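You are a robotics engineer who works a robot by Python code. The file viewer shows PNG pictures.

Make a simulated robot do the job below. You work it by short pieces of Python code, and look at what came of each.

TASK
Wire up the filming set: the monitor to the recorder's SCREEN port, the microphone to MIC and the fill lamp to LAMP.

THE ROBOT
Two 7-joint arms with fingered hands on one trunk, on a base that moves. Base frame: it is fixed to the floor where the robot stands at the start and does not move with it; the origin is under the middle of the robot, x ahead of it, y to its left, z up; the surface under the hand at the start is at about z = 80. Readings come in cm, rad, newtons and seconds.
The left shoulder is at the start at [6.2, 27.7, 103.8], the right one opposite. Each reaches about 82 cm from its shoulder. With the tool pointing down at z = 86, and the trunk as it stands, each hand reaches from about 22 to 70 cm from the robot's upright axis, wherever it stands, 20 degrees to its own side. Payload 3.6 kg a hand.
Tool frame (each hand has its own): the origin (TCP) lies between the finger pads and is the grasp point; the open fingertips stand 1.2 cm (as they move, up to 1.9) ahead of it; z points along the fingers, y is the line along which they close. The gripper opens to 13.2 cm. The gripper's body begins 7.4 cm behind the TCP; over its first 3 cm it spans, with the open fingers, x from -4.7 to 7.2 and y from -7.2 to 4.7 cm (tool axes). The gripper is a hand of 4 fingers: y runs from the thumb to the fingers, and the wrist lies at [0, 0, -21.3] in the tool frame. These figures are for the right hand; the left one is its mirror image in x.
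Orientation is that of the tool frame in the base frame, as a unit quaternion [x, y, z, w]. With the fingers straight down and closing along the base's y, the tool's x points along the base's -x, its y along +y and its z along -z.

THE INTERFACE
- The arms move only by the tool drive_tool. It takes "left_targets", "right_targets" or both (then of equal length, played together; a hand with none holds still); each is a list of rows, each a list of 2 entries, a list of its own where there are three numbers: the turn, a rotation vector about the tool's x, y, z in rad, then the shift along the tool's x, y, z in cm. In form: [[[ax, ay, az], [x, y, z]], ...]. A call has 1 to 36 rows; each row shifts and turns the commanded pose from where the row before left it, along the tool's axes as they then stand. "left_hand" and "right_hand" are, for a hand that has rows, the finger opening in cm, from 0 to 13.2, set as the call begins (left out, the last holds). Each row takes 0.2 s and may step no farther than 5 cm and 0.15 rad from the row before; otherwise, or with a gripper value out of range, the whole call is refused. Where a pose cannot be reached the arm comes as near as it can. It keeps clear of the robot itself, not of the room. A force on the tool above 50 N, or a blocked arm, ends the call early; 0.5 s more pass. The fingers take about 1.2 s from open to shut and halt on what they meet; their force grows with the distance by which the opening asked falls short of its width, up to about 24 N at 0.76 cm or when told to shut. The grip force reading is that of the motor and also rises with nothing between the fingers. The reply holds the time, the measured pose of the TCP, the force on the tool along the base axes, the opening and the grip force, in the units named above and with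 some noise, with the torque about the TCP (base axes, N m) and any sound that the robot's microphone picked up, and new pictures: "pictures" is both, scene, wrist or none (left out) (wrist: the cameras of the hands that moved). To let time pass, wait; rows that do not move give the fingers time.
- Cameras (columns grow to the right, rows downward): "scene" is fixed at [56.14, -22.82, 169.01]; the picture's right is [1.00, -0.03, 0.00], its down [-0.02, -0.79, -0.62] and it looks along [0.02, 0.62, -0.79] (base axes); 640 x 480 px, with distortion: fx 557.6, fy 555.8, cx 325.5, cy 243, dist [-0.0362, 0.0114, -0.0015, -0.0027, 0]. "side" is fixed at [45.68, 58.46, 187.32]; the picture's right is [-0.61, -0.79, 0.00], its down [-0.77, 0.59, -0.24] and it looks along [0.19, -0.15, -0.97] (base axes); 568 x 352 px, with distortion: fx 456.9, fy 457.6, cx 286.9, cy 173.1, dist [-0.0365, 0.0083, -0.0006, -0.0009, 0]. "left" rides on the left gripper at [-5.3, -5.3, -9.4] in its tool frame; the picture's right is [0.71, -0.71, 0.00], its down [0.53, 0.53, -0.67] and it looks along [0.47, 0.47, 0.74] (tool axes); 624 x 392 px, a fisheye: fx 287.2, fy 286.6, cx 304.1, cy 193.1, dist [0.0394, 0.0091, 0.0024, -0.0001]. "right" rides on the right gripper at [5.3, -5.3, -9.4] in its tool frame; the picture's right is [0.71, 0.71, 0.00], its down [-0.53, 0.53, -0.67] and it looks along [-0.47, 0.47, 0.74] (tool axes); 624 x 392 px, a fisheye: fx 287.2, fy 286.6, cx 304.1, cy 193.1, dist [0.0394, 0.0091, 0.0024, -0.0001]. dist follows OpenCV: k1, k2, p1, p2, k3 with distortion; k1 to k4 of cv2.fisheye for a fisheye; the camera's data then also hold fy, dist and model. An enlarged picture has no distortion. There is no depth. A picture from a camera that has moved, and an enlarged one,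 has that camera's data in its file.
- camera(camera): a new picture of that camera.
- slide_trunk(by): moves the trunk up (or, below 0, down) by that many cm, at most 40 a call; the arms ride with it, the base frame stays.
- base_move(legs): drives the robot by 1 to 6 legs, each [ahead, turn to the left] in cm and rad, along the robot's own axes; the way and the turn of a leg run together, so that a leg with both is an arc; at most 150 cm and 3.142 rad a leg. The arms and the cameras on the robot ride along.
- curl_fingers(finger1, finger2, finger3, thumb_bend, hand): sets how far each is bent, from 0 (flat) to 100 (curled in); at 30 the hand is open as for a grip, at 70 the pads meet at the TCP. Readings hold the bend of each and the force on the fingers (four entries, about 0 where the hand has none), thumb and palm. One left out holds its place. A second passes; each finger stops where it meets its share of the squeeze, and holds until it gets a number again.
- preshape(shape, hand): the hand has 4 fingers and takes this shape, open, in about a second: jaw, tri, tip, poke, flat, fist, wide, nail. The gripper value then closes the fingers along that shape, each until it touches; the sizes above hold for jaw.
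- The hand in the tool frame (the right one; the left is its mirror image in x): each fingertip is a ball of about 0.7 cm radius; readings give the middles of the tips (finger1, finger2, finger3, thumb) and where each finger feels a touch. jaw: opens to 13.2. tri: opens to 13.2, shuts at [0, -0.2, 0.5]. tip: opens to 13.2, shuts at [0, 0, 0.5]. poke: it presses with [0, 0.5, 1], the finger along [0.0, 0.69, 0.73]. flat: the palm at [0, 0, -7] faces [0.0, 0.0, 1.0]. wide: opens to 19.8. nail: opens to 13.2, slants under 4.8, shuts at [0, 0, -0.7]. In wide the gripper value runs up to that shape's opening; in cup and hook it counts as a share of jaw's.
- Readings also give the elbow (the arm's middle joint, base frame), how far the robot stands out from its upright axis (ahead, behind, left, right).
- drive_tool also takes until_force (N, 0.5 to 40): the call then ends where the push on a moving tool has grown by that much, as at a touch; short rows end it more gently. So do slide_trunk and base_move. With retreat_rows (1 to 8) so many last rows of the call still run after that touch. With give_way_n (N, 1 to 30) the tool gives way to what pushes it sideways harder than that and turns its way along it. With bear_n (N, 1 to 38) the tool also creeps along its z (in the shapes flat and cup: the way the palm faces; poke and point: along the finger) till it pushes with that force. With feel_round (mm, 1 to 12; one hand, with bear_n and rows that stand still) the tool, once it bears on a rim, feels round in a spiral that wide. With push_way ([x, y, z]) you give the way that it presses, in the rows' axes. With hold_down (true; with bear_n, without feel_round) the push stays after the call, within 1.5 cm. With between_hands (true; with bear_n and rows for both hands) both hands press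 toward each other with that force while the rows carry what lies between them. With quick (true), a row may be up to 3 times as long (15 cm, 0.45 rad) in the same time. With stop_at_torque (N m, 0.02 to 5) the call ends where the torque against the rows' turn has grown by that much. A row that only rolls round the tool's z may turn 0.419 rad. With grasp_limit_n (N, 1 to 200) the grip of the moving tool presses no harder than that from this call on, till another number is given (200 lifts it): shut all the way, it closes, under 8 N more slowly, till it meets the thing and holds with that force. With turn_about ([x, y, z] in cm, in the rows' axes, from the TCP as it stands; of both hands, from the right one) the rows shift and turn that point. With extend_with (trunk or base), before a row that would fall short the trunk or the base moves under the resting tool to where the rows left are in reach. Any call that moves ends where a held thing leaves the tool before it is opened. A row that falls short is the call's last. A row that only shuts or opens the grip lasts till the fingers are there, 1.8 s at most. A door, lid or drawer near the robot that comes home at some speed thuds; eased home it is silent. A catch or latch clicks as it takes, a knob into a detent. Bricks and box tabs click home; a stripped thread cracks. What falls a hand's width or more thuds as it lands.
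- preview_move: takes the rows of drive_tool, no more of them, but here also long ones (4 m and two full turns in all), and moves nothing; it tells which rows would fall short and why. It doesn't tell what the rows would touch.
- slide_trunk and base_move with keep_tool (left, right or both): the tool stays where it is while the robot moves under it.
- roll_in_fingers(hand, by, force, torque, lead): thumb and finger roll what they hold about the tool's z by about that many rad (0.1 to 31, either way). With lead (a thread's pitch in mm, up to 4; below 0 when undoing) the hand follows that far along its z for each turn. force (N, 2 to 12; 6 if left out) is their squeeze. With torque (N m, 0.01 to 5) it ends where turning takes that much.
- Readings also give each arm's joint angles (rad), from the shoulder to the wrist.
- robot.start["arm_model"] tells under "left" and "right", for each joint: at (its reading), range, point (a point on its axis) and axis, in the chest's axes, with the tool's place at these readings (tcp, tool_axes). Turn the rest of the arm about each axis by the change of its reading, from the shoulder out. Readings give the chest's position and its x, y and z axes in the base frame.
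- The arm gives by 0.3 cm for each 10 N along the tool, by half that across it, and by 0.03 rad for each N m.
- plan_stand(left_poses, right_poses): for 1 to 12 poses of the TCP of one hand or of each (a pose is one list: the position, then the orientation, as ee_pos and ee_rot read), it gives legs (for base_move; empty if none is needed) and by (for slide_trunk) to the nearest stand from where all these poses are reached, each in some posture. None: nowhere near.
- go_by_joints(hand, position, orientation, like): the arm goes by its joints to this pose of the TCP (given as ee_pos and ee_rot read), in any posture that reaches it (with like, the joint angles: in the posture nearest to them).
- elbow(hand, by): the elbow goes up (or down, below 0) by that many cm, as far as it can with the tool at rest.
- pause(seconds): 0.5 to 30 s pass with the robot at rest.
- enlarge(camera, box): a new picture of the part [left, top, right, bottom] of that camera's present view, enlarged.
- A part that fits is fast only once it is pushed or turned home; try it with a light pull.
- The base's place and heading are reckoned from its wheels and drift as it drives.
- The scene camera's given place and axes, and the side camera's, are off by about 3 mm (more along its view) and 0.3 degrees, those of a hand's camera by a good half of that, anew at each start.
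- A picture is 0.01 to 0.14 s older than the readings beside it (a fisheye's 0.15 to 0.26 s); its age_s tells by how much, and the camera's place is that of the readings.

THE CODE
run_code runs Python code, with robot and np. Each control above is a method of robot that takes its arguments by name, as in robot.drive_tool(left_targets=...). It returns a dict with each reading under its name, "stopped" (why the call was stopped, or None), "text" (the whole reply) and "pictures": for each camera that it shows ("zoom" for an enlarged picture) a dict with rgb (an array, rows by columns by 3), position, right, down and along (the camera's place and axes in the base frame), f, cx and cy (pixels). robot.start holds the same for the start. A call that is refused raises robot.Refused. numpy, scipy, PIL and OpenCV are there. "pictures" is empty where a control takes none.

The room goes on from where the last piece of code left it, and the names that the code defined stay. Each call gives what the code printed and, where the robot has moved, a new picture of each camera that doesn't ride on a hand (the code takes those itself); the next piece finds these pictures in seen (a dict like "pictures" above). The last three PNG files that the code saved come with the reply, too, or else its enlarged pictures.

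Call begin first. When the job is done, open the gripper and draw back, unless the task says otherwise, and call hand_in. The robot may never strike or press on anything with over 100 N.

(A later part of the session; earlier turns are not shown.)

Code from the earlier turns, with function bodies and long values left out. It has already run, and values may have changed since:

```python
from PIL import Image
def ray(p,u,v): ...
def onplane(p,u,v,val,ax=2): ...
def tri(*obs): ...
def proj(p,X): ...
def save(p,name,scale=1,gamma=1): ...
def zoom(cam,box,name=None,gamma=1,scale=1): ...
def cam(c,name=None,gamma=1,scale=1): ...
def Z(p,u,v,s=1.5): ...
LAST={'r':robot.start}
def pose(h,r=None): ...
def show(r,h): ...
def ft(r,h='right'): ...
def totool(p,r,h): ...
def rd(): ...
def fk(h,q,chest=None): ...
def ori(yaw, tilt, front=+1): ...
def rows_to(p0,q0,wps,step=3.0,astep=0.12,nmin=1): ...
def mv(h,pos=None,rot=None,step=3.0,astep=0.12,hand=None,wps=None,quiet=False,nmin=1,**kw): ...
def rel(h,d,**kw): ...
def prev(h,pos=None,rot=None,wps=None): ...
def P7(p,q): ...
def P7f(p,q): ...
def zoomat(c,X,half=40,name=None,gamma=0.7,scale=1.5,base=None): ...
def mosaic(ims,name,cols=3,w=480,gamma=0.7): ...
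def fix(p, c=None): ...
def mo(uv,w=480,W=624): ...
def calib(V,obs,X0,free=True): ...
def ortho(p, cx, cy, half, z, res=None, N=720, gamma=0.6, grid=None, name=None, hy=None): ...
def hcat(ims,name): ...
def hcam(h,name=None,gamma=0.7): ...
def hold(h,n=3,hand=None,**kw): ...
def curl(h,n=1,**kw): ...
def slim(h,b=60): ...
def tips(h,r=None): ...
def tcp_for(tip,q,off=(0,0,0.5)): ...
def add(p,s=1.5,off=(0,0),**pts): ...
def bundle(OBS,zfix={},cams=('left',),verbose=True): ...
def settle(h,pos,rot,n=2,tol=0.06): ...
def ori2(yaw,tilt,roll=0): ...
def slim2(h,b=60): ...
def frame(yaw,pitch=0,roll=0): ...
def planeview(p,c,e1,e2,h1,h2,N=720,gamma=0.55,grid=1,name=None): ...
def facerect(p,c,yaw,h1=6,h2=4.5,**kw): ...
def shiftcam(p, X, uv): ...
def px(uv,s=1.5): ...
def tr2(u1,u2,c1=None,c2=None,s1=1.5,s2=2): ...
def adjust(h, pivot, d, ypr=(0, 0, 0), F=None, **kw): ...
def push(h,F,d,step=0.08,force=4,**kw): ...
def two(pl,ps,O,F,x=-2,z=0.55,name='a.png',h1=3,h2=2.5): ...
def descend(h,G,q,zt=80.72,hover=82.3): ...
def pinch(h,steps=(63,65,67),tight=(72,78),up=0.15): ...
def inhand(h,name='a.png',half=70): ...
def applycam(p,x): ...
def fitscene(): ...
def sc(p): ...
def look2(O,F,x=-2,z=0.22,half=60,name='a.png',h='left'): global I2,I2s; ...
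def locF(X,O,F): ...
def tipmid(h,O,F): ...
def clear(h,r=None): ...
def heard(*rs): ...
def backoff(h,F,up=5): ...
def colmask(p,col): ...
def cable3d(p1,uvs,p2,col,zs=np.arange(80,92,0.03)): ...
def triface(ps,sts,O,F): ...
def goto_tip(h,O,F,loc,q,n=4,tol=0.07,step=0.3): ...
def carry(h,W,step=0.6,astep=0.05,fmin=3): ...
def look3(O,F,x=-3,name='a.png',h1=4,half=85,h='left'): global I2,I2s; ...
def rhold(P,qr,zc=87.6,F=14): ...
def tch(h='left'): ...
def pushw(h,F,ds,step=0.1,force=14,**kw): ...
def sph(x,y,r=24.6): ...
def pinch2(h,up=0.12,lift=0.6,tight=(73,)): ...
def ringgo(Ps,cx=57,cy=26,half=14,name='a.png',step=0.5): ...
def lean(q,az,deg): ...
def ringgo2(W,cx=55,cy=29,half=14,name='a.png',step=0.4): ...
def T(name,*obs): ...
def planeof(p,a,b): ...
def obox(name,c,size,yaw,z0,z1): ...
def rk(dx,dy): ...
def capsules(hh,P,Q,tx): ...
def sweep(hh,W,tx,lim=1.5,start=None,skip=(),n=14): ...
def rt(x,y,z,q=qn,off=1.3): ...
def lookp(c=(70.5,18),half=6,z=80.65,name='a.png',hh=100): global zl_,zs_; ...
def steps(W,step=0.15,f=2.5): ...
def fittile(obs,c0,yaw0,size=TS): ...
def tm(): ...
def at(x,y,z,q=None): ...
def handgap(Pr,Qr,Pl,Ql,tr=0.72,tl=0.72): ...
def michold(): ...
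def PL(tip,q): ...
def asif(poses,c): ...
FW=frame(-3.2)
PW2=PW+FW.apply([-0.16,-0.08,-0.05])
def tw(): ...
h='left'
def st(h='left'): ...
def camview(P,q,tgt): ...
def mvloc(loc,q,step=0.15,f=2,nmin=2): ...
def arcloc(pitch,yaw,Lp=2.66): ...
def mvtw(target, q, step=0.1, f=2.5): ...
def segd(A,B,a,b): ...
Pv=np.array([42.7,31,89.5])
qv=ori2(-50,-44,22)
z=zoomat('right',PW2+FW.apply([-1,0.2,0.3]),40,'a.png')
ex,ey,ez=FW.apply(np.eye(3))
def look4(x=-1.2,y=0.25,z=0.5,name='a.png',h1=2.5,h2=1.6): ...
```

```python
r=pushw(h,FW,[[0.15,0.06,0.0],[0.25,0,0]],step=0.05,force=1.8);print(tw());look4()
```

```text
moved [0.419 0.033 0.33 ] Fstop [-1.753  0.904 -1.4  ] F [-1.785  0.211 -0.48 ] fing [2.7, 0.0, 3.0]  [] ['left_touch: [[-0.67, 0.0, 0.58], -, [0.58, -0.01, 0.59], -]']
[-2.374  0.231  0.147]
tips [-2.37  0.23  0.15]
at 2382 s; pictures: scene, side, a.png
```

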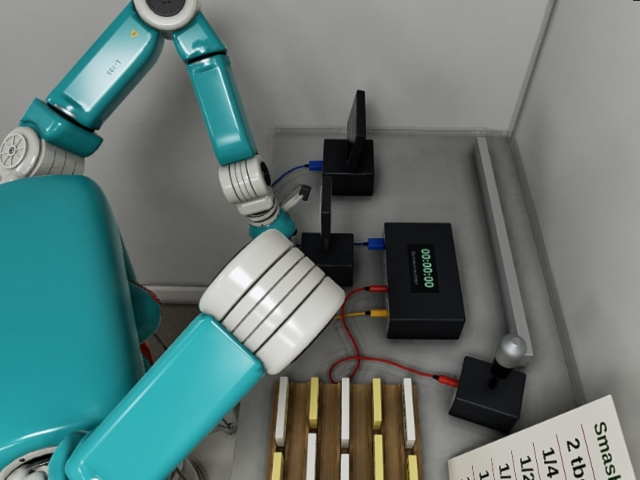

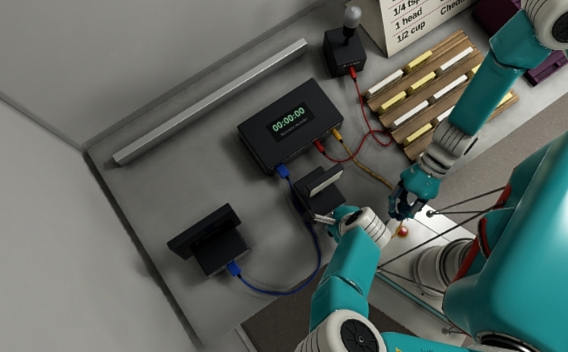

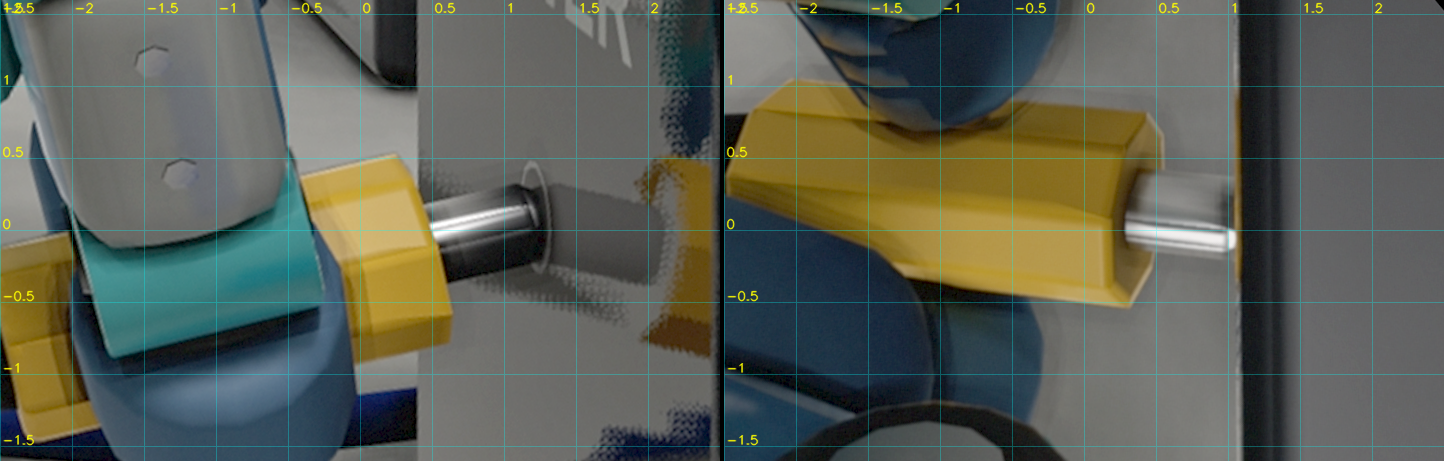

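```python
r=pushw(h,FW,[[-0.02,0.03,0.3]],step=0.05,force=2.5);print(tw());look4()
```

```text
moved [-0.016 -0.071  0.07 ] Fstop [-2.247  0.776 -0.4  ] F [-2.307  0.061 -0.65 ] fing [2.9, 0.0, 2.9]  [] ['left_touch: [[-0.63, -0.03, 0.62], -, [0.6, -0.05, 0.65], -]']
[-2.39   0.16   0.217]
tips [-2.39  0.16  0.22]
at 2385 s; pictures: scene, side, a.png
```

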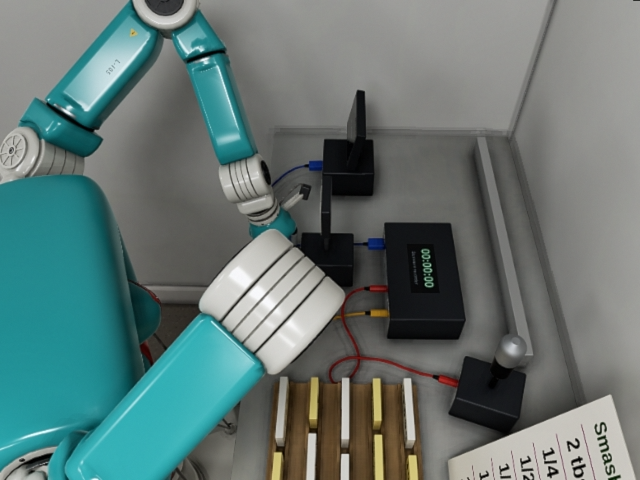

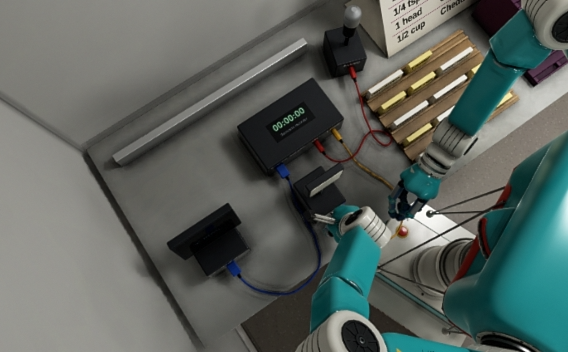

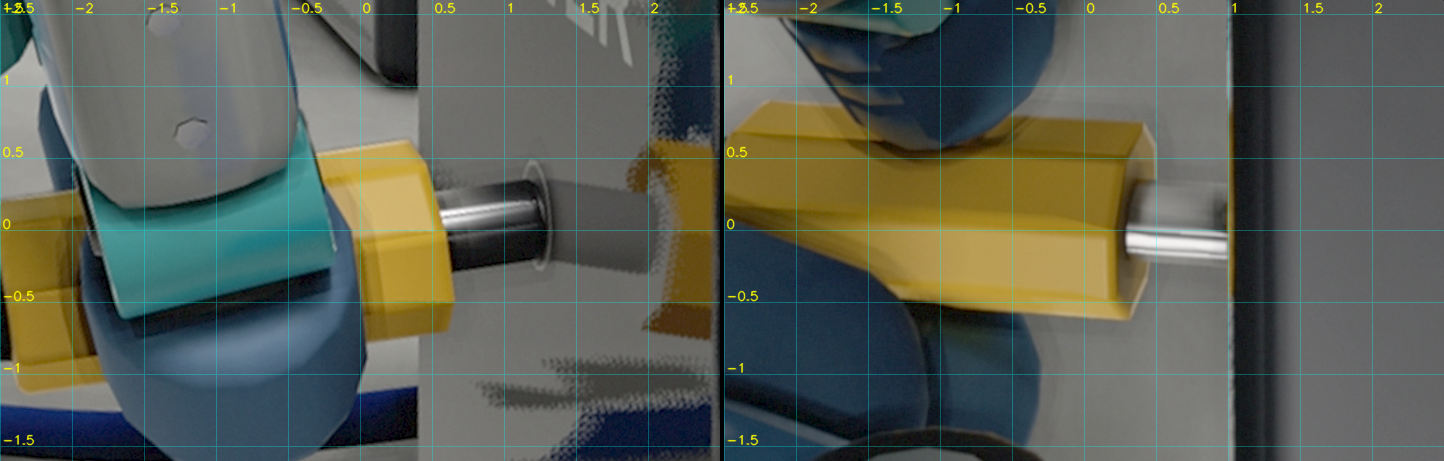

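```python
r=pushw(h,FW,[[-0.02,0.0,0.3]],step=0.05,force=2.5);print(tw());look4()
```

```text
moved [0.196 0.071 0.36 ] Fstop [-2.086 -0.317 -0.4  ] F [-1.658  0.448 -0.6  ] fing [3.1, 0.0, 2.9]  [] ['left_touch: [[-0.6, -0.02, 0.7], -, [0.52, -0.01, 0.65], -]']
[-2.194  0.231  0.576]
tips [-2.19  0.23  0.58]
at 2387 s; pictures: scene, side, a.png
```

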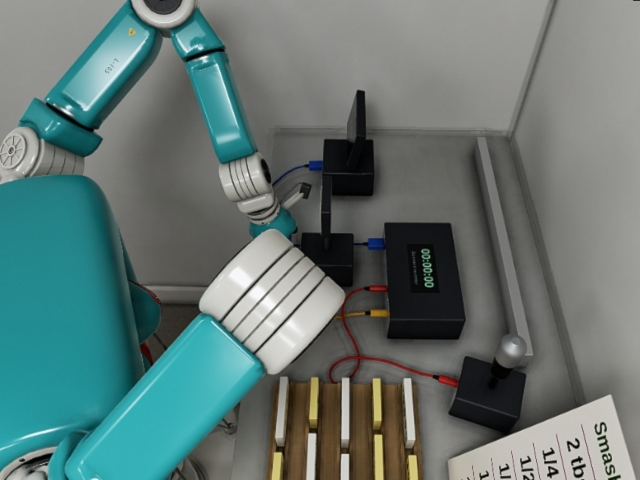

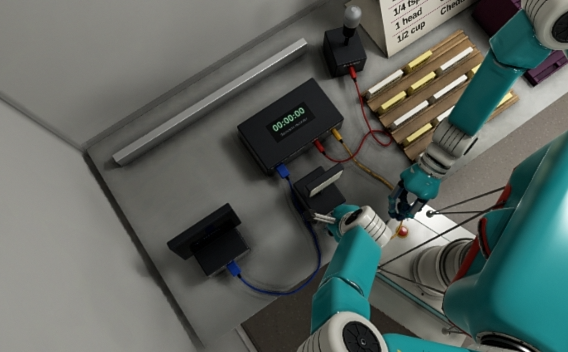

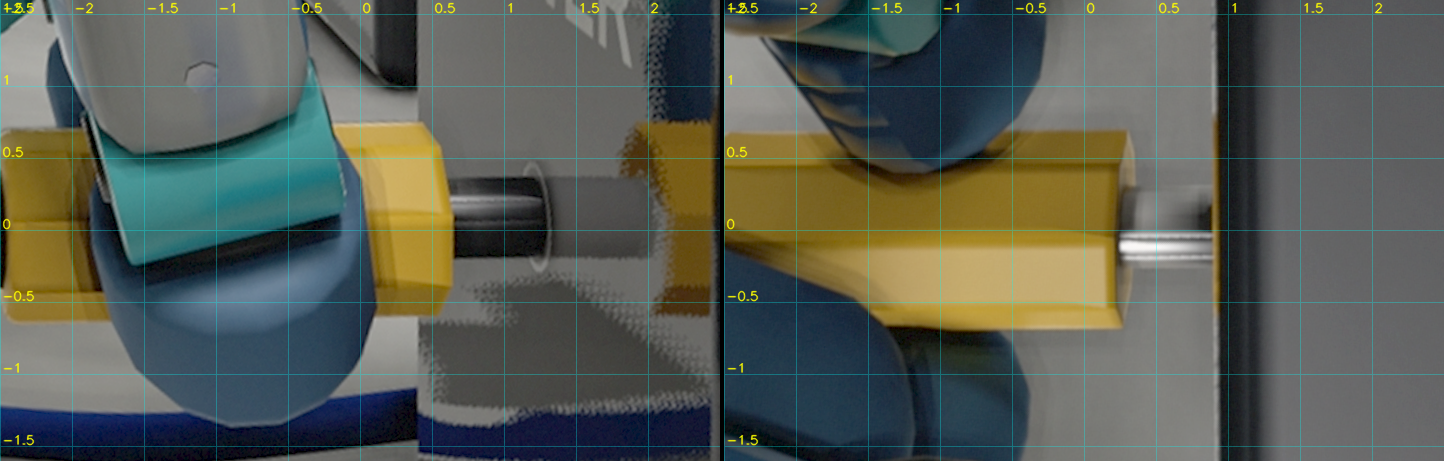

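```python
for i in range(2):
    r=pushw(h,FW,[[0.12,0.0,0.0]],step=0.04,force=2.0)
    f=FW.inv().apply(LAST['r'][h+'_mean force'])[0]
    if r['stopped'] or f<-3.2: break
print(tw());look4()
```

```text
moved [0.008 0.031 0.01 ] Fstop [-2.707  0.049 -0.4  ] F [-2.458 -0.288 -0.8  ] fing [2.9, 0.0, 3.1]  [] ['left_touch: [[-0.63, 0.05, 0.52], -, [0.56, -0.03, 0.61], -]']
moved [ 0.121 -0.023 -0.06 ] Fstop [-3.406  0.01  -0.1  ] F [-2.657  0.222 -0.62 ] fing [3.1, 0.1, 3.0]  [] ['left_touch: [[-0.66, -0.05, 0.73], -, [0.56, 0.06, 0.68], -]']
[-2.064  0.239  0.526]
tips [-2.06  0.24  0.53]
at 2390 s; pictures: scene, side, a.png
```

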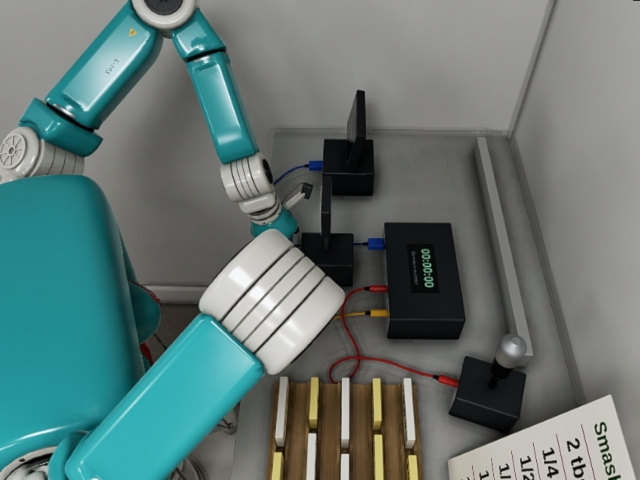

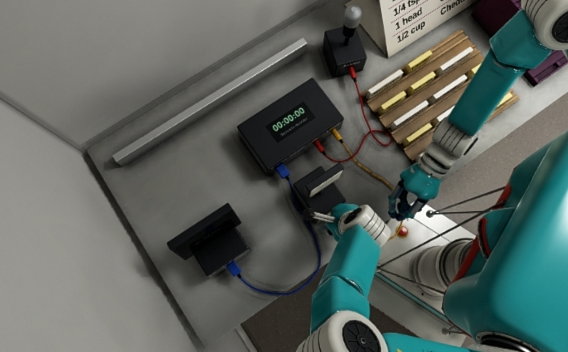

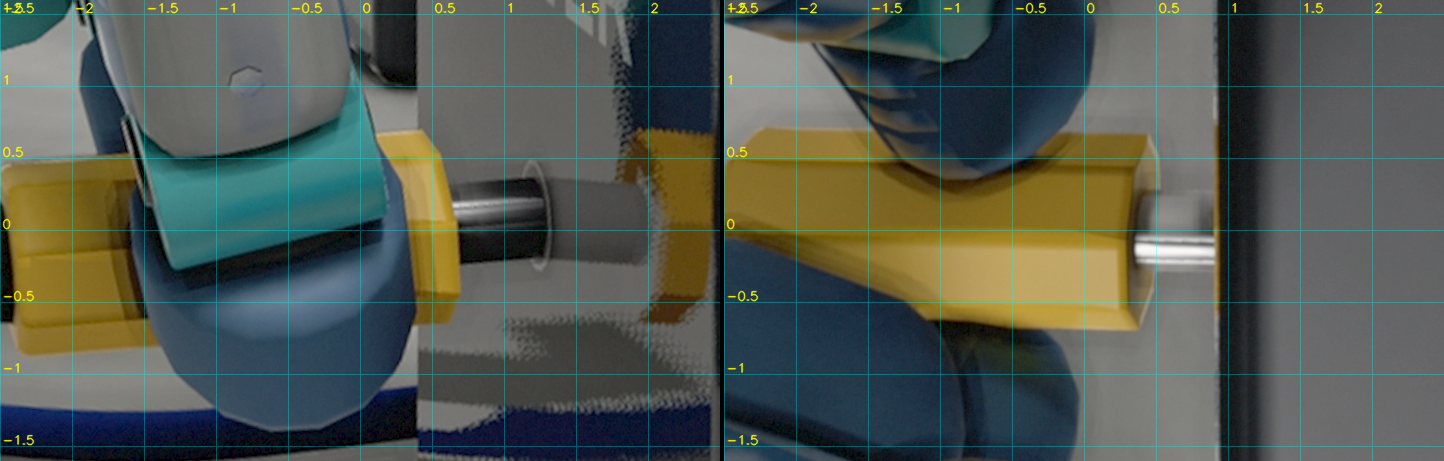

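```python
r=pushw(h,FW,[[-0.04,0.0,0.1]],step=0.04,force=2.5)
for b in (67,66,64.5):
    r=curl(h,1,finger1=b,finger3=b);print(b,r[h+'_finger forces'][:3],heard(r))
st();look4(x=-2,h1=3.2,h2=2)
```

```text
moved [ 0.055 -0.087  0.41 ] Fstop [-1.642 -1.093 -0.1  ] F [-1.524 -0.155 -0.48 ] fing [2.7, 0.0, 3.1]  [] ['left_touch: [[-0.71, -0.03, 0.7], -, [0.6, -0.02, 0.75], -]']
67 [0.0, 0.0, 0.1] []
66 [0.0, 0.1, 0.0] []
64.5 [0.0, 0.0, 0.0] []
[49.89 41.35 84.73] [-1.75, 0.07, 0.5] [1.53, -0.04, 0.55] [0.0, 0.1, 0.0] [0.19, 0.07, -0.47] []
tips [-2.08  0.31  0.77]
at 2395 s; pictures: scene, side, a.png
```

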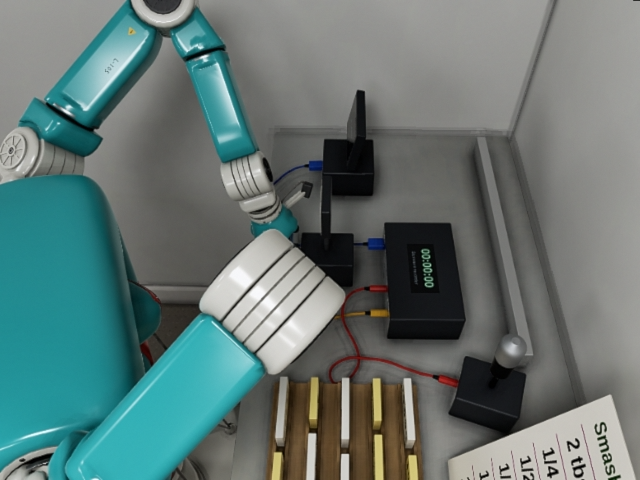

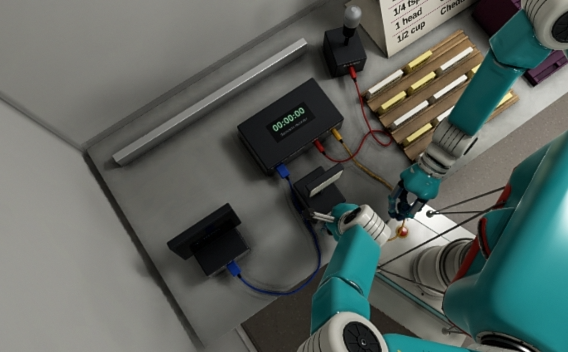

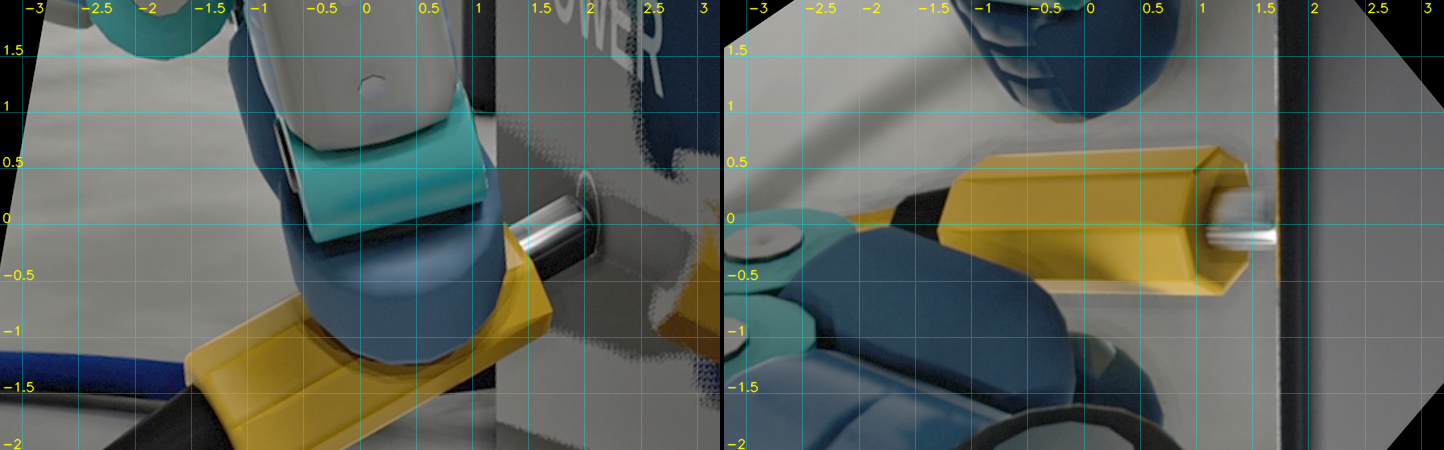

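```python
qr_=ori2(3,15)
Pr,Qr=pose('right')
tg=np.array([-4.11,-0.68,-1.39])
Pt=tcp_for(PW2+FW.apply(tg),qr_);print(handgap(Pr,Qr,Pt,qr_,0.72,1.7));prev(h,wps=[(Pt,qr_)])
W=[(tcp_for(PW2+FW.apply([-3.2,-0.25,0.7]),ori2(-1,15)),ori2(-1,15)),(tcp_for(PW2+FW.apply([-4.11,-0.68,0.3]),qr_),qr_),(tcp_for(PW2+FW.apply([-4.11,-0.68,-0.9]),qr_),qr_)]
r=mv(h,wps=W,step=0.25,astep=0.03,until_force=2);st()
look4(x=-3,y=-0.4,z=-0.8,h1=3.2,h2=2)
```

```text
(np.float64(3.39), 'tipL', 'body')
every row is in reach
left fingertips at the last pose, as now bent (base frame): [[47.8, 42.3, 82.0], [47.6, 40.6, 84.8], [48.0, 39.0, 82.0], [44.5, 40.4, 85.7]]
t=2399.0 left pos [47.92 40.53 83.13] z [ 0.263  0.005 -0.965] y [-0.963 -0.058 -0.263] F [0.3, 0.0, 0.0] w 3.69 g 0.0 elb [34.59, 58.5, 124.52] stop None
[47.91 40.53 83.15] [-1.75, 0.07, 0.5] [1.53, -0.04, 0.55] [0.0, 0.0, 0.0] [-0.24, 0.05, 0.28] []
tips [-4.02 -0.61 -0.81]
at 2399 s; pictures: scene, side, a.png
```

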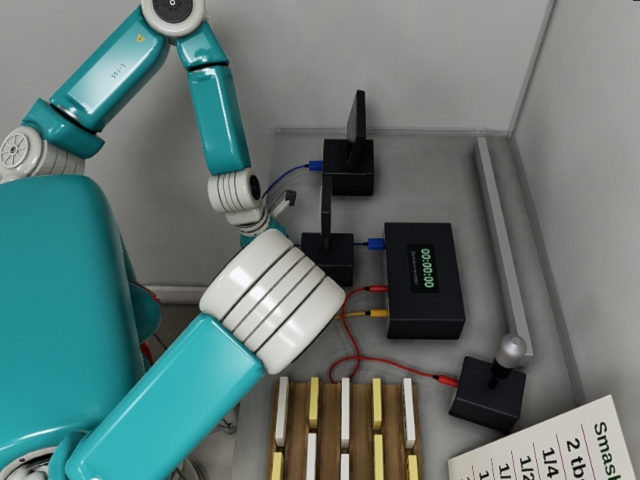

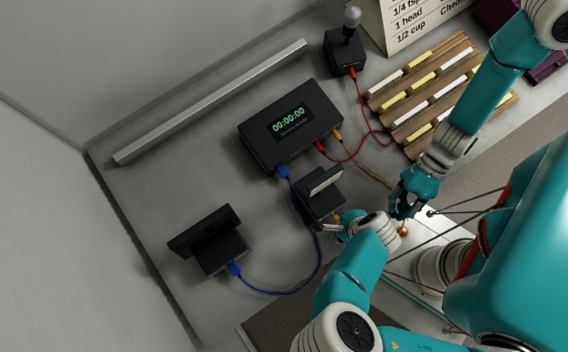

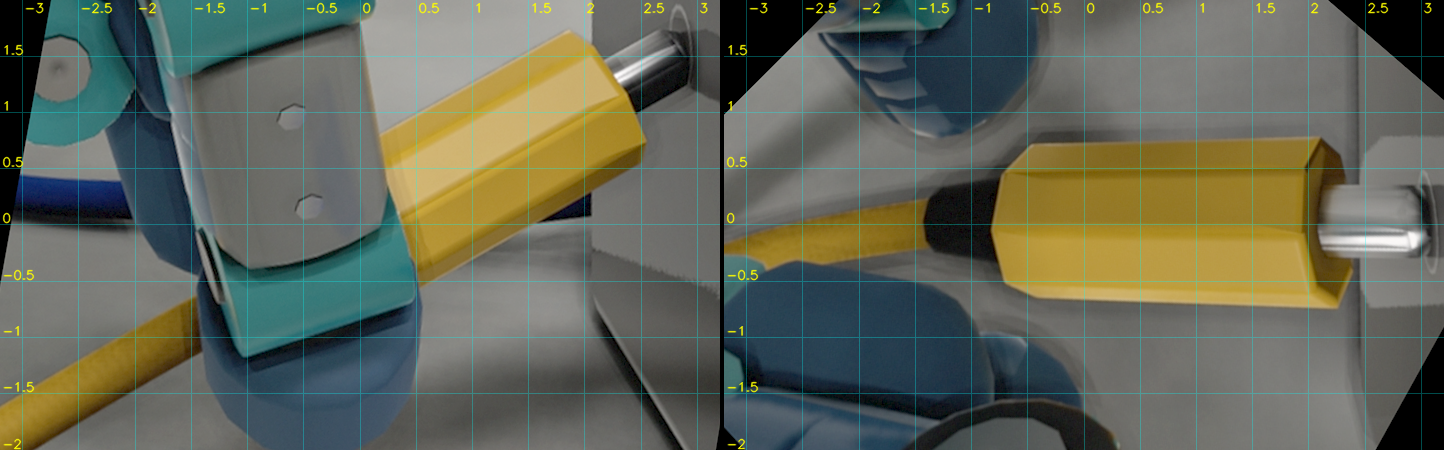

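```python
r=pushw(h,FW,[[-0.18,-0.08,-0.35]],step=0.08,force=2)
r=curl(h,1,finger1=66.5,finger3=66.5);st()
look4(x=-4.1,y=-0.65,z=-1.38,h1=3,h2=2.2)
```

```text
moved [-0.329 -0.018 -0.35 ] Fstop [-0.305  0.083 -0.1  ] F [0.066 0.424 0.06 ] fing [0.0, 0.1, 0.0]  [] []
[47.58 40.53 82.8 ] [-1.32, 0.06, 0.5] [1.44, -0.02, 0.48] [0.1, 0.0, 0.0] [0.15, 0.01, 0.32] []
tips [-4.35 -0.8  -1.13]
at 2404 s; pictures: scene, side, a.png
```

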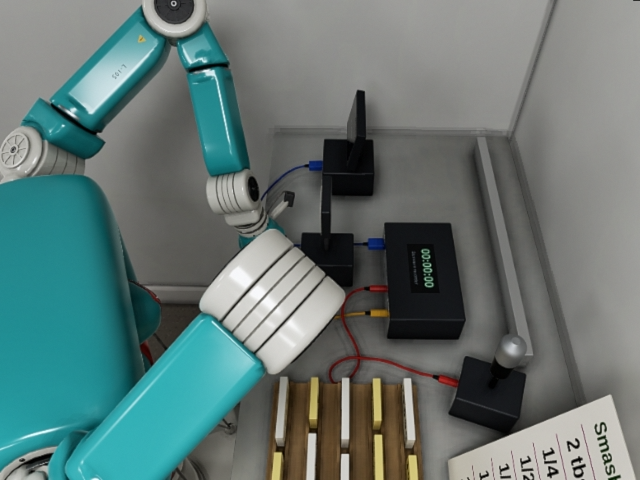

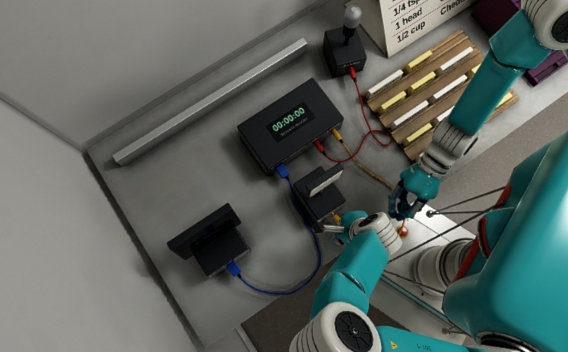

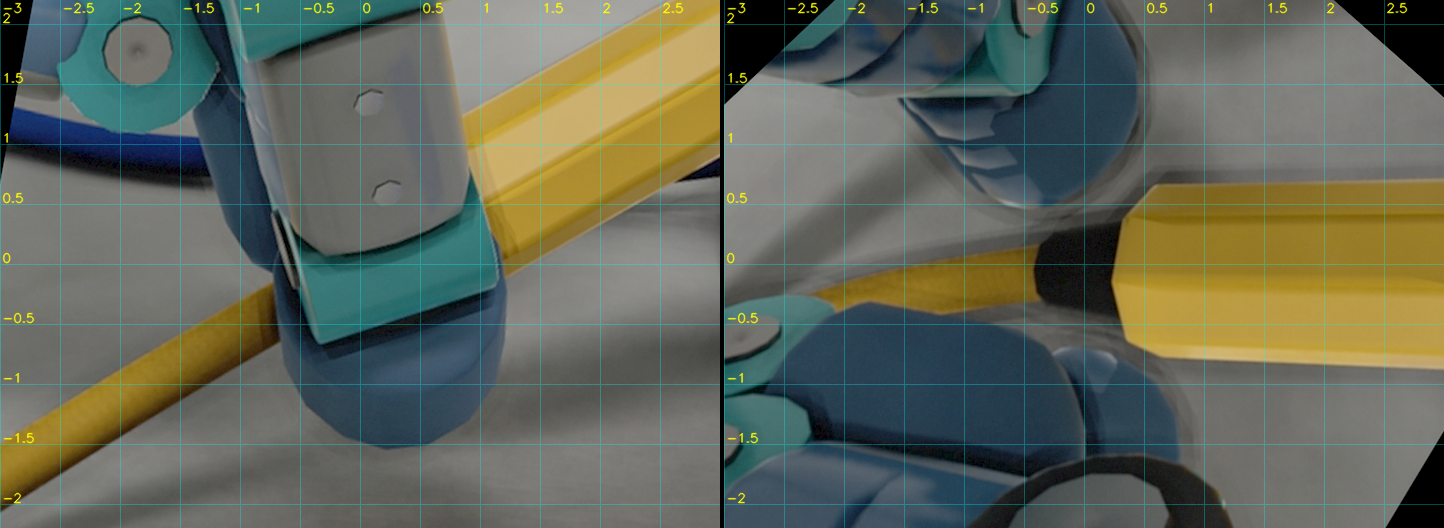

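```python
r=pushw(h,FW,[[0.0,0.0,-0.1]],step=0.05,force=2)
for b in (68,69,69.8,70.5,71.2,72):
    r=curl(h,1,finger1=b,finger3=b);print(b,r[h+'_fingertips'][0],r[h+'_fingertips'][2],r[h+'_finger forces'][:3],r[h+'_contact_force'],tch(h))
    if min(r[h+'_finger forces'][0],r[h+'_finger forces'][2])>3: break
st();look4(x=-2.5,y=-0.3,z=-0.6,h1=3.3,h2=2.4)
```

```text
moved [ 0.013 -0.049 -0.21 ] Fstop [-0.405  0.078  0.1  ] F [ 0.261 -0.005  0.22 ] fing [0.0, 0.0, 0.0]  [] []
68 [-1.0, 0.0, 0.5] [1.02, -0.01, 0.68] [0.0, 0.0, 0.0] [-0.2, -0.4, -0.1] []
69 [-0.79, -0.04, 0.58] [0.91, 0.0, 0.57] [1.6, 0.0, 1.4] [0.5, 0.0, 0.4] ['left_touch: [[-0.38, -0.05, 0.63], -, [0.24, 0.04, 0.63], -]']
69.8 [-0.79, -0.04, 0.58] [0.91, 0.0, 0.57] [1.5, 0.1, 1.5] [-0.9, 0.2, -0.4] ['left_touch: [[-0.33, -0.06, 0.65], -, [0.26, 0.03, 0.69], -]']
70.5 [-0.9, 0.02, 0.64] [0.8, 0.11, 0.68] [2.9, 0.0, 2.8] [-0.4, -0.5, -0.2] ['left_touch: [[-0.44, -0.07, 0.63], -, [0.16, 0.05, 0.71], -]']
71.2 [-0.8, -0.01, 0.62] [0.79, -0.02, 0.54] [3.4, 0.0, 3.0] [-1.0, -0.4, 0.6] ['left_touch: [[-0.39, -0.16, 0.59], -, [0.25, -0.02, 0.58], -]']
72 [-0.8, -0.01, 0.62] [0.79, -0.02, 0.54] [3.6, 0.0, 3.2] [-1.1, 0.1, -0.2] ['left_touch: [[-0.47, -0.12, 0.63], -, [0.3, -0.02, 0.56], -]']
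[47.58 40.48 82.59] [-0.8, -0.01, 0.62] [0.79, -0.02, 0.54] [3.6, 0.0, 3.2] [-0.3, -0.23, 0.26] ['left_touch: [[-0.41, -0.1, 0.62], -, [0.36, -0.04, 0.61], -]']
tips [-4.29 -0.78 -1.42]
at 2412 s; pictures: scene, side, a.png
```

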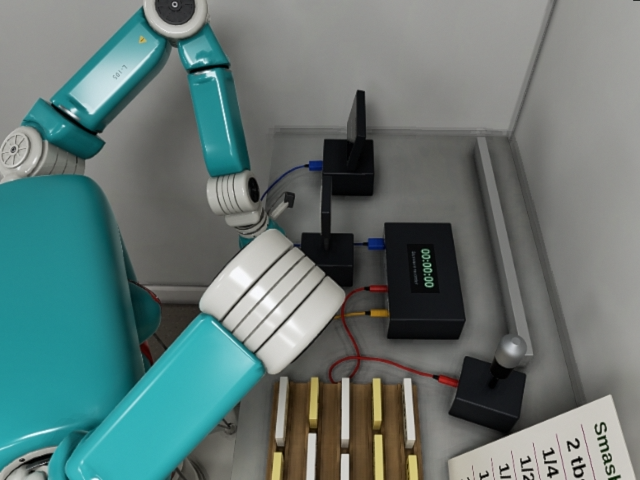

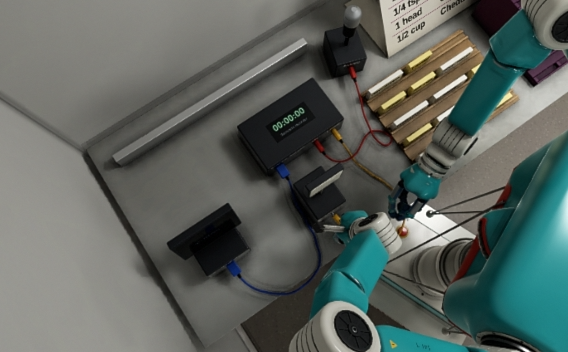

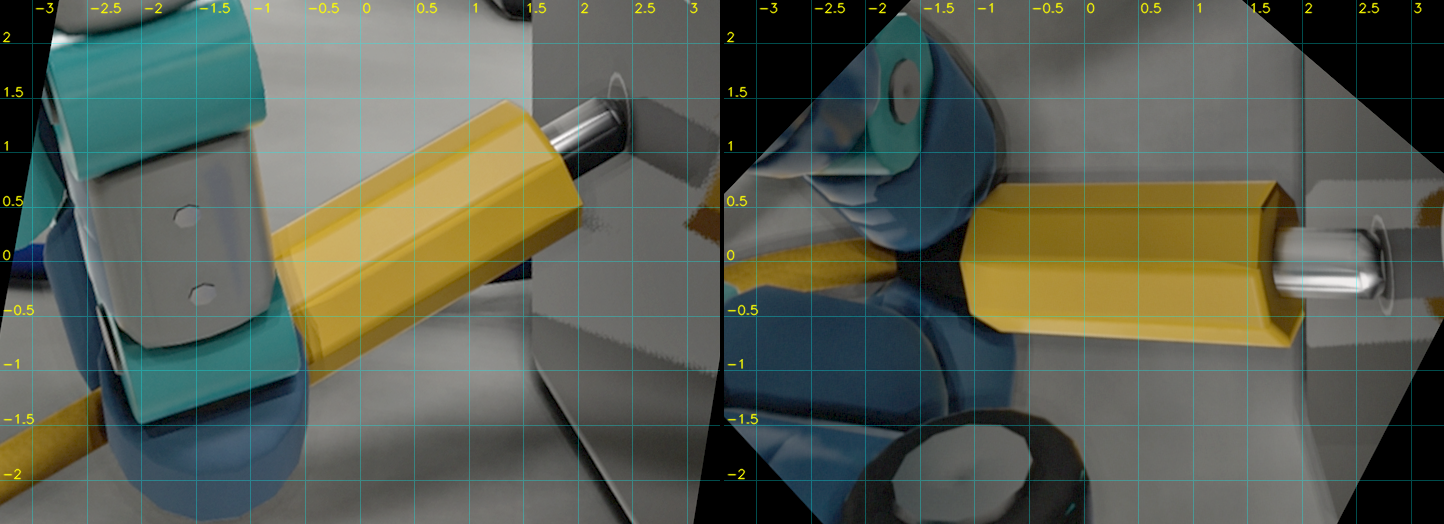

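```python
def armv(d,yaw=0,pitch=0,f=3,step=0.08):
    p,q=pose(h);piv=p+q.apply([0,0,0.6]);dR=FW*frame(yaw,pitch)*FW.inv()
    pn=piv+dR.apply(p-piv)+FW.apply(d)
    r=mv(h,pn,dR*q,step=step,astep=0.01,until_force=f,quiet=True,nmin=2);f1=FW.inv().apply(r[h+'_contact_force']);r2=rd()
    print('tw',np.round(tw(),2),'Fend',np.round(f1,1),'F',np.round(FW.inv().apply(r2[h+'_mean force']),1),r2[h+'_finger forces'][:3],r2[h+'_fingertips'][0],r2[h+'_fingertips'][2],(r['stopped'] or '')[:70],heard(r,r2),tch(h));return r
r=armv([-0.1,0.19,0.47],yaw=-1.5)
if not r['stopped']: r=armv([-0.1,0.22,0.49],yaw=-1.5)
look4(x=-2.3,y=0.0,z=0,h1=3.3,h2=2.2)
```

```text
tw [-4.48 -0.4  -0.91] Fend [-0.9  0.  -0.6] F [-1.2  0.1 -0.8] [3.4, 0.0, 3.3] [-0.8, -0.01, 0.62] [0.68, 0.05, 0.49]  [] ['left_touch: [[-0.33, -0.06, 0.54], -, [0.27, 0.0, 0.6], -]']
tw [-4.62 -0.3  -0.49] Fend [-1.2 -0.8 -0.9] F [-1.   0.1 -0.7] [3.4, 0.1, 3.2] [-0.8, -0.01, 0.62] [0.68, 0.05, 0.49]  [] ['left_touch: [[-0.37, -0.13, 0.63], -, [0.29, 0.02, 0.65], -]']
tips [-4.62 -0.3  -0.49]
at 2417 s; pictures: scene, side, a.png
```

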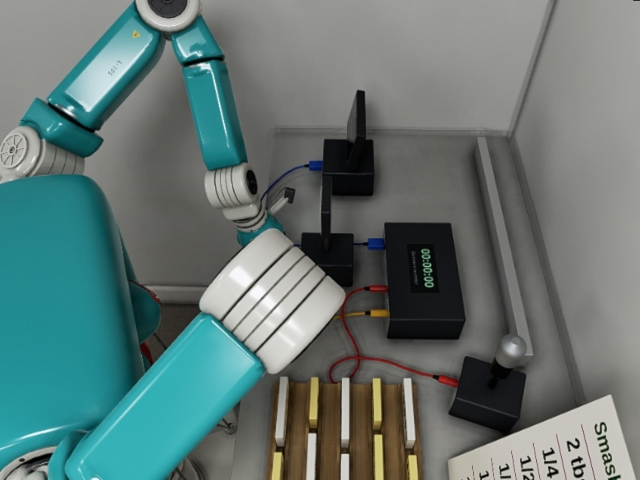

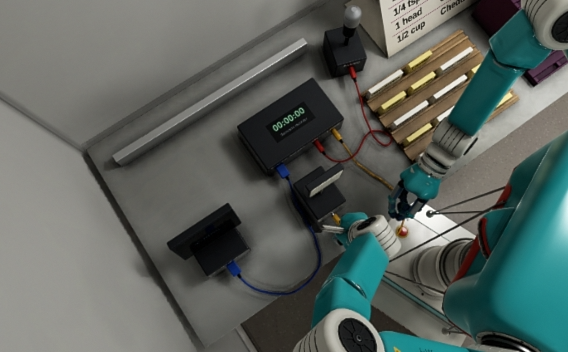

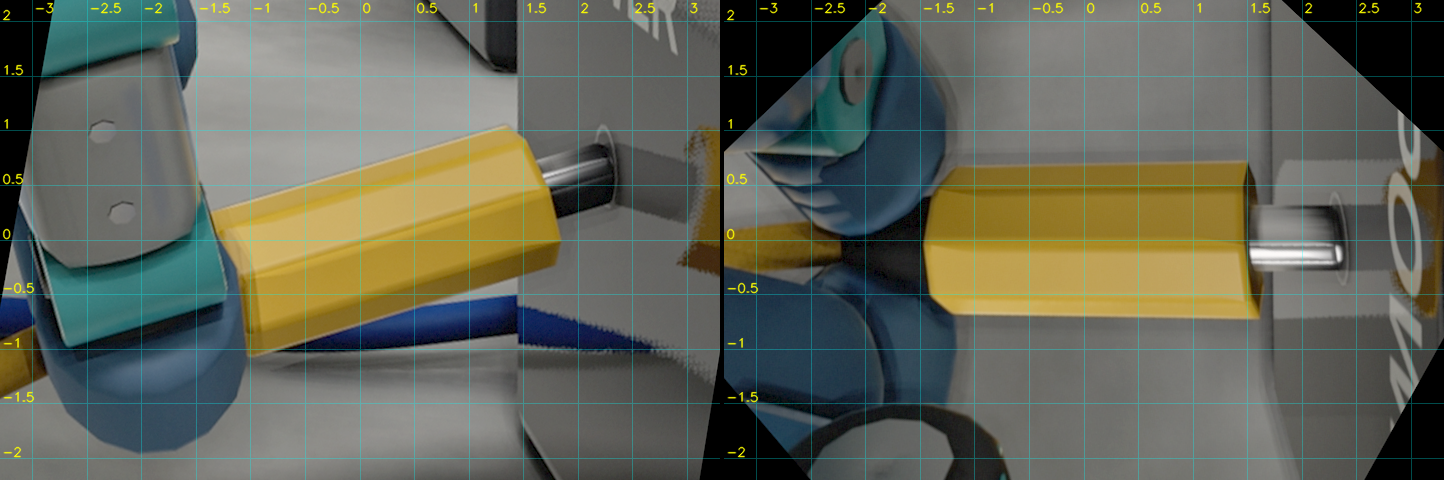

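```python
r=armv([-0.05,0.26,0.55],yaw=-1.5)
if not r['stopped']: r=armv([0.02,0.24,0.5],yaw=-1.7)
look4(x=-2.3,y=0.25,z=0.6,h1=3.3,h2=2.0)
```

```text
tw [-4.64 -0.05  0.16] Fend [-2.7  0.5 -0.7] F [-2.7 -0.1 -1. ] [3.3, 0.1, 3.3] [-0.8, -0.01, 0.62] [0.68, 0.05, 0.49]  [] ['left_touch: [[-0.39, -0.11, 0.6], -, [0.32, 0.11, 0.59], -]']
tw [-4.72  0.16  0.76] Fend [-2.3  0.4  0.6] F [-2.6 -0.2 -0.5] [3.4, 0.0, 3.4] [-0.8, -0.01, 0.62] [0.68, 0.05, 0.49]  [] ['left_touch: [[-0.42, -0.12, 0.54], -, [0.33, -0.02, 0.65], -]']
tips [-4.72  0.16  0.76]
at 2421 s; pictures: scene, side, a.png
```

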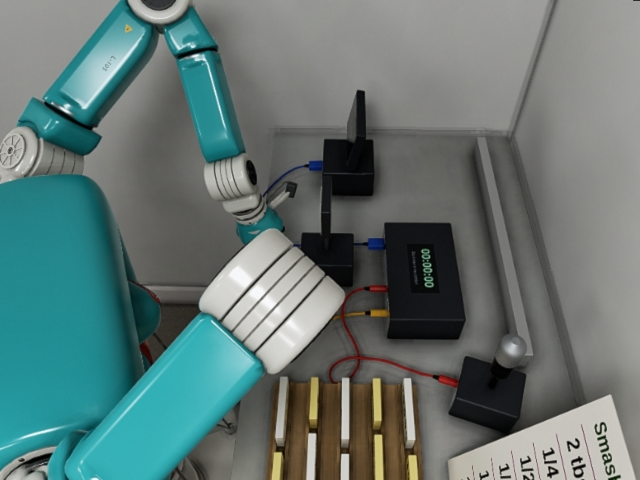

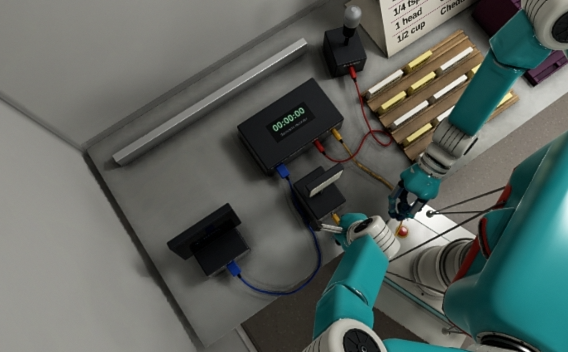

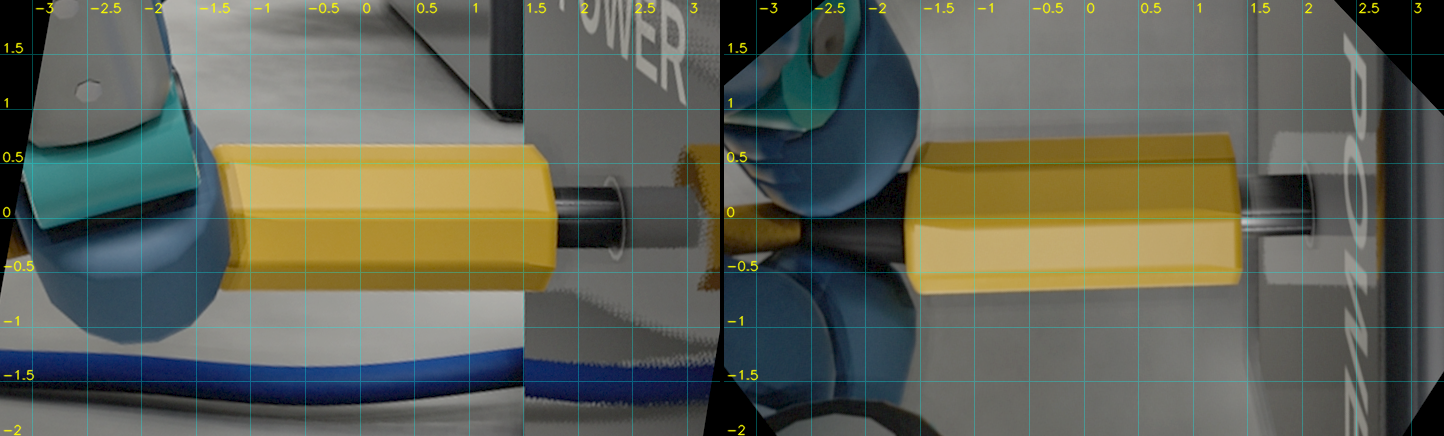

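```python
r=armv([0.05,0.12,0.0],f=3,step=0.04)
for i in range(3):
    r=armv([0.15,0,0],f=4,step=0.04)
    f=FW.inv().apply(LAST['r'][h+'_mean force'])[0]
    if r['stopped'] or f<-6.5: break
look4(x=-2.3,y=0.25,z=0.6,h1=3.3,h2=2.0)
```

```text
tw [-4.6   0.27  0.71] Fend [-2.4 -0.6 -0.4] F [-2.6 -0.2 -0.3] [3.3, 0.0, 3.6] [-0.8, -0.01, 0.62] [0.68, 0.05, 0.49]  [] ['left_touch: [[-0.41, -0.01, 0.53], -, [0.31, 0.0, 0.76], -]']
tw [-4.52  0.14  0.7 ] Fend [-3.7  0.2 -0.5] F [-3.7 -0.5 -0. ] [3.4, 0.1, 3.6] [-0.8, -0.01, 0.62] [0.68, 0.05, 0.49]  [] ['left_touch: [[-0.39, 0.04, 0.62], -, [0.3, 0.09, 0.71], -]']
tw [-4.49  0.12  0.66] Fend [-5.2 -0.5 -0.6] F [-5.4 -0.  -0.3] [3.7, 0.1, 4.0] [-0.8, -0.01, 0.62] [0.68, 0.05, 0.49]  [] ['left_touch: [[-0.41, -0.16, 0.76], -, [0.33, 0.03, 0.78], -]']
tw [-4.39  0.23  0.54] Fend [-6.3  0.1 -0.7] F [-5.3 -0.2 -0.2] [3.9, 0.1, 4.0] [-0.8, -0.01, 0.62] [0.68, 0.05, 0.49]  [] ['left_touch: [[-0.38, -0.01, 0.71], -, [0.3, 0.07, 0.61], -]']
tips [-4.39  0.23  0.54]
at 2428 s; pictures: scene, side, a.png
```

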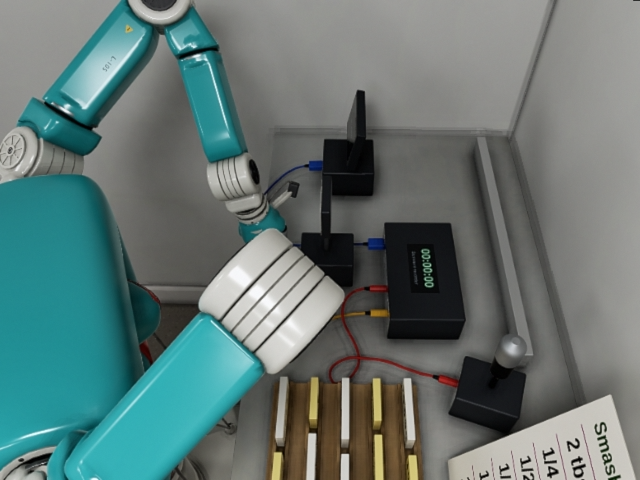

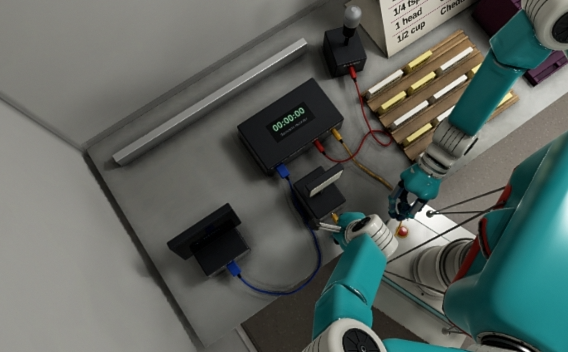

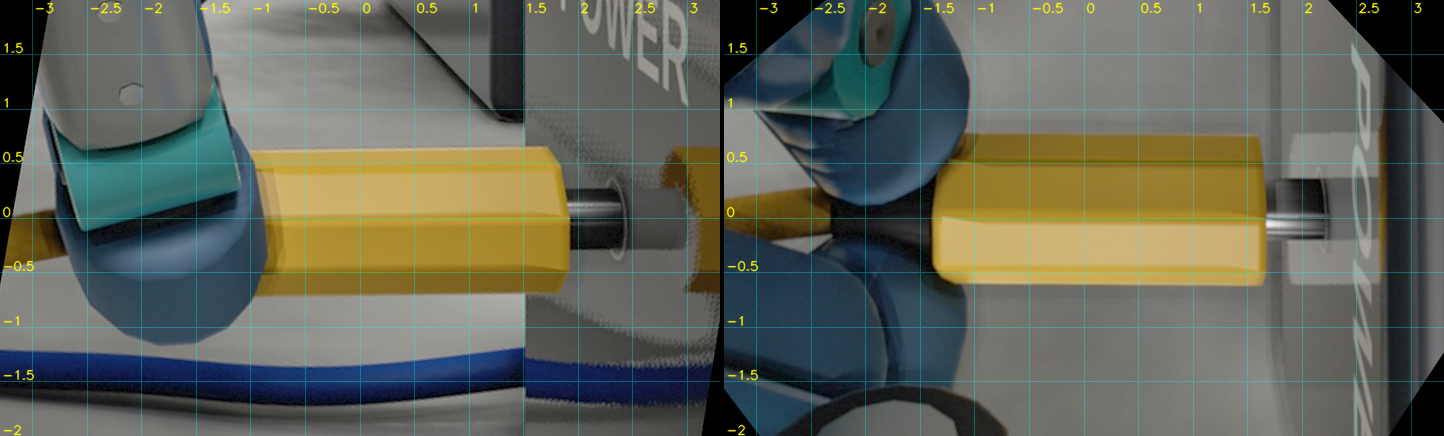

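```python
for i in range(4):
    r=armv([0.15,0,0.0],f=5,step=0.04)
    f=FW.inv().apply(LAST['r'][h+'_mean force'])[0]
    if r['stopped'] or f<-8 or heard(r,LAST['r']): break
look4(x=-2.3,y=0.25,z=0.6,h1=3.3,h2=2.0)
```

```text
tw [-4.07  0.05  0.75] Fend [-4.1  0.4 -0.3] F [-4.6 -0.7  0.1] [3.9, 0.0, 4.4] [-0.73, 0.04, 0.51] [0.83, 0.02, 0.45]  [] ['left_touch: [[-0.42, -0.36, 1.0], -, [0.46, -0.25, 1.0], -]']
tw [-4.14  0.1   0.73] Fend [-5.8  0.7 -0.9] F [-6.  -0.4  0. ] [5.6, 0.0, 4.6] [-0.73, 0.04, 0.51] [0.83, 0.02, 0.45]  [] ['left_touch: [[-0.43, -0.35, 0.85], -, [0.46, -0.21, 0.96], -]']
tw [-3.93  0.15  0.73] Fend [-8.4  0.1 -0.5] F [-7.9  0.  -0.1] [6.4, 0.0, 4.9] [-0.73, 0.04, 0.51] [0.83, 0.02, 0.45]  [] ['left_touch: [[-0.54, -0.3, 0.82], -, [0.53, -0.35, 0.86], -]']
tw [-3.92  0.14  0.68] Fend [-9.9 -0.4  0.7] F [-9.5 -0.4 -0.1] [6.4, 0.1, 5.9] [-0.73, 0.04, 0.51] [0.83, 0.02, 0.45]  [] ['left_touch: [[-0.52, -0.22, 0.78], -, [0.6, -0.26, 0.77], -]']
tips [-3.92  0.14  0.68]
at 2435 s; pictures: scene, side, a.png
```

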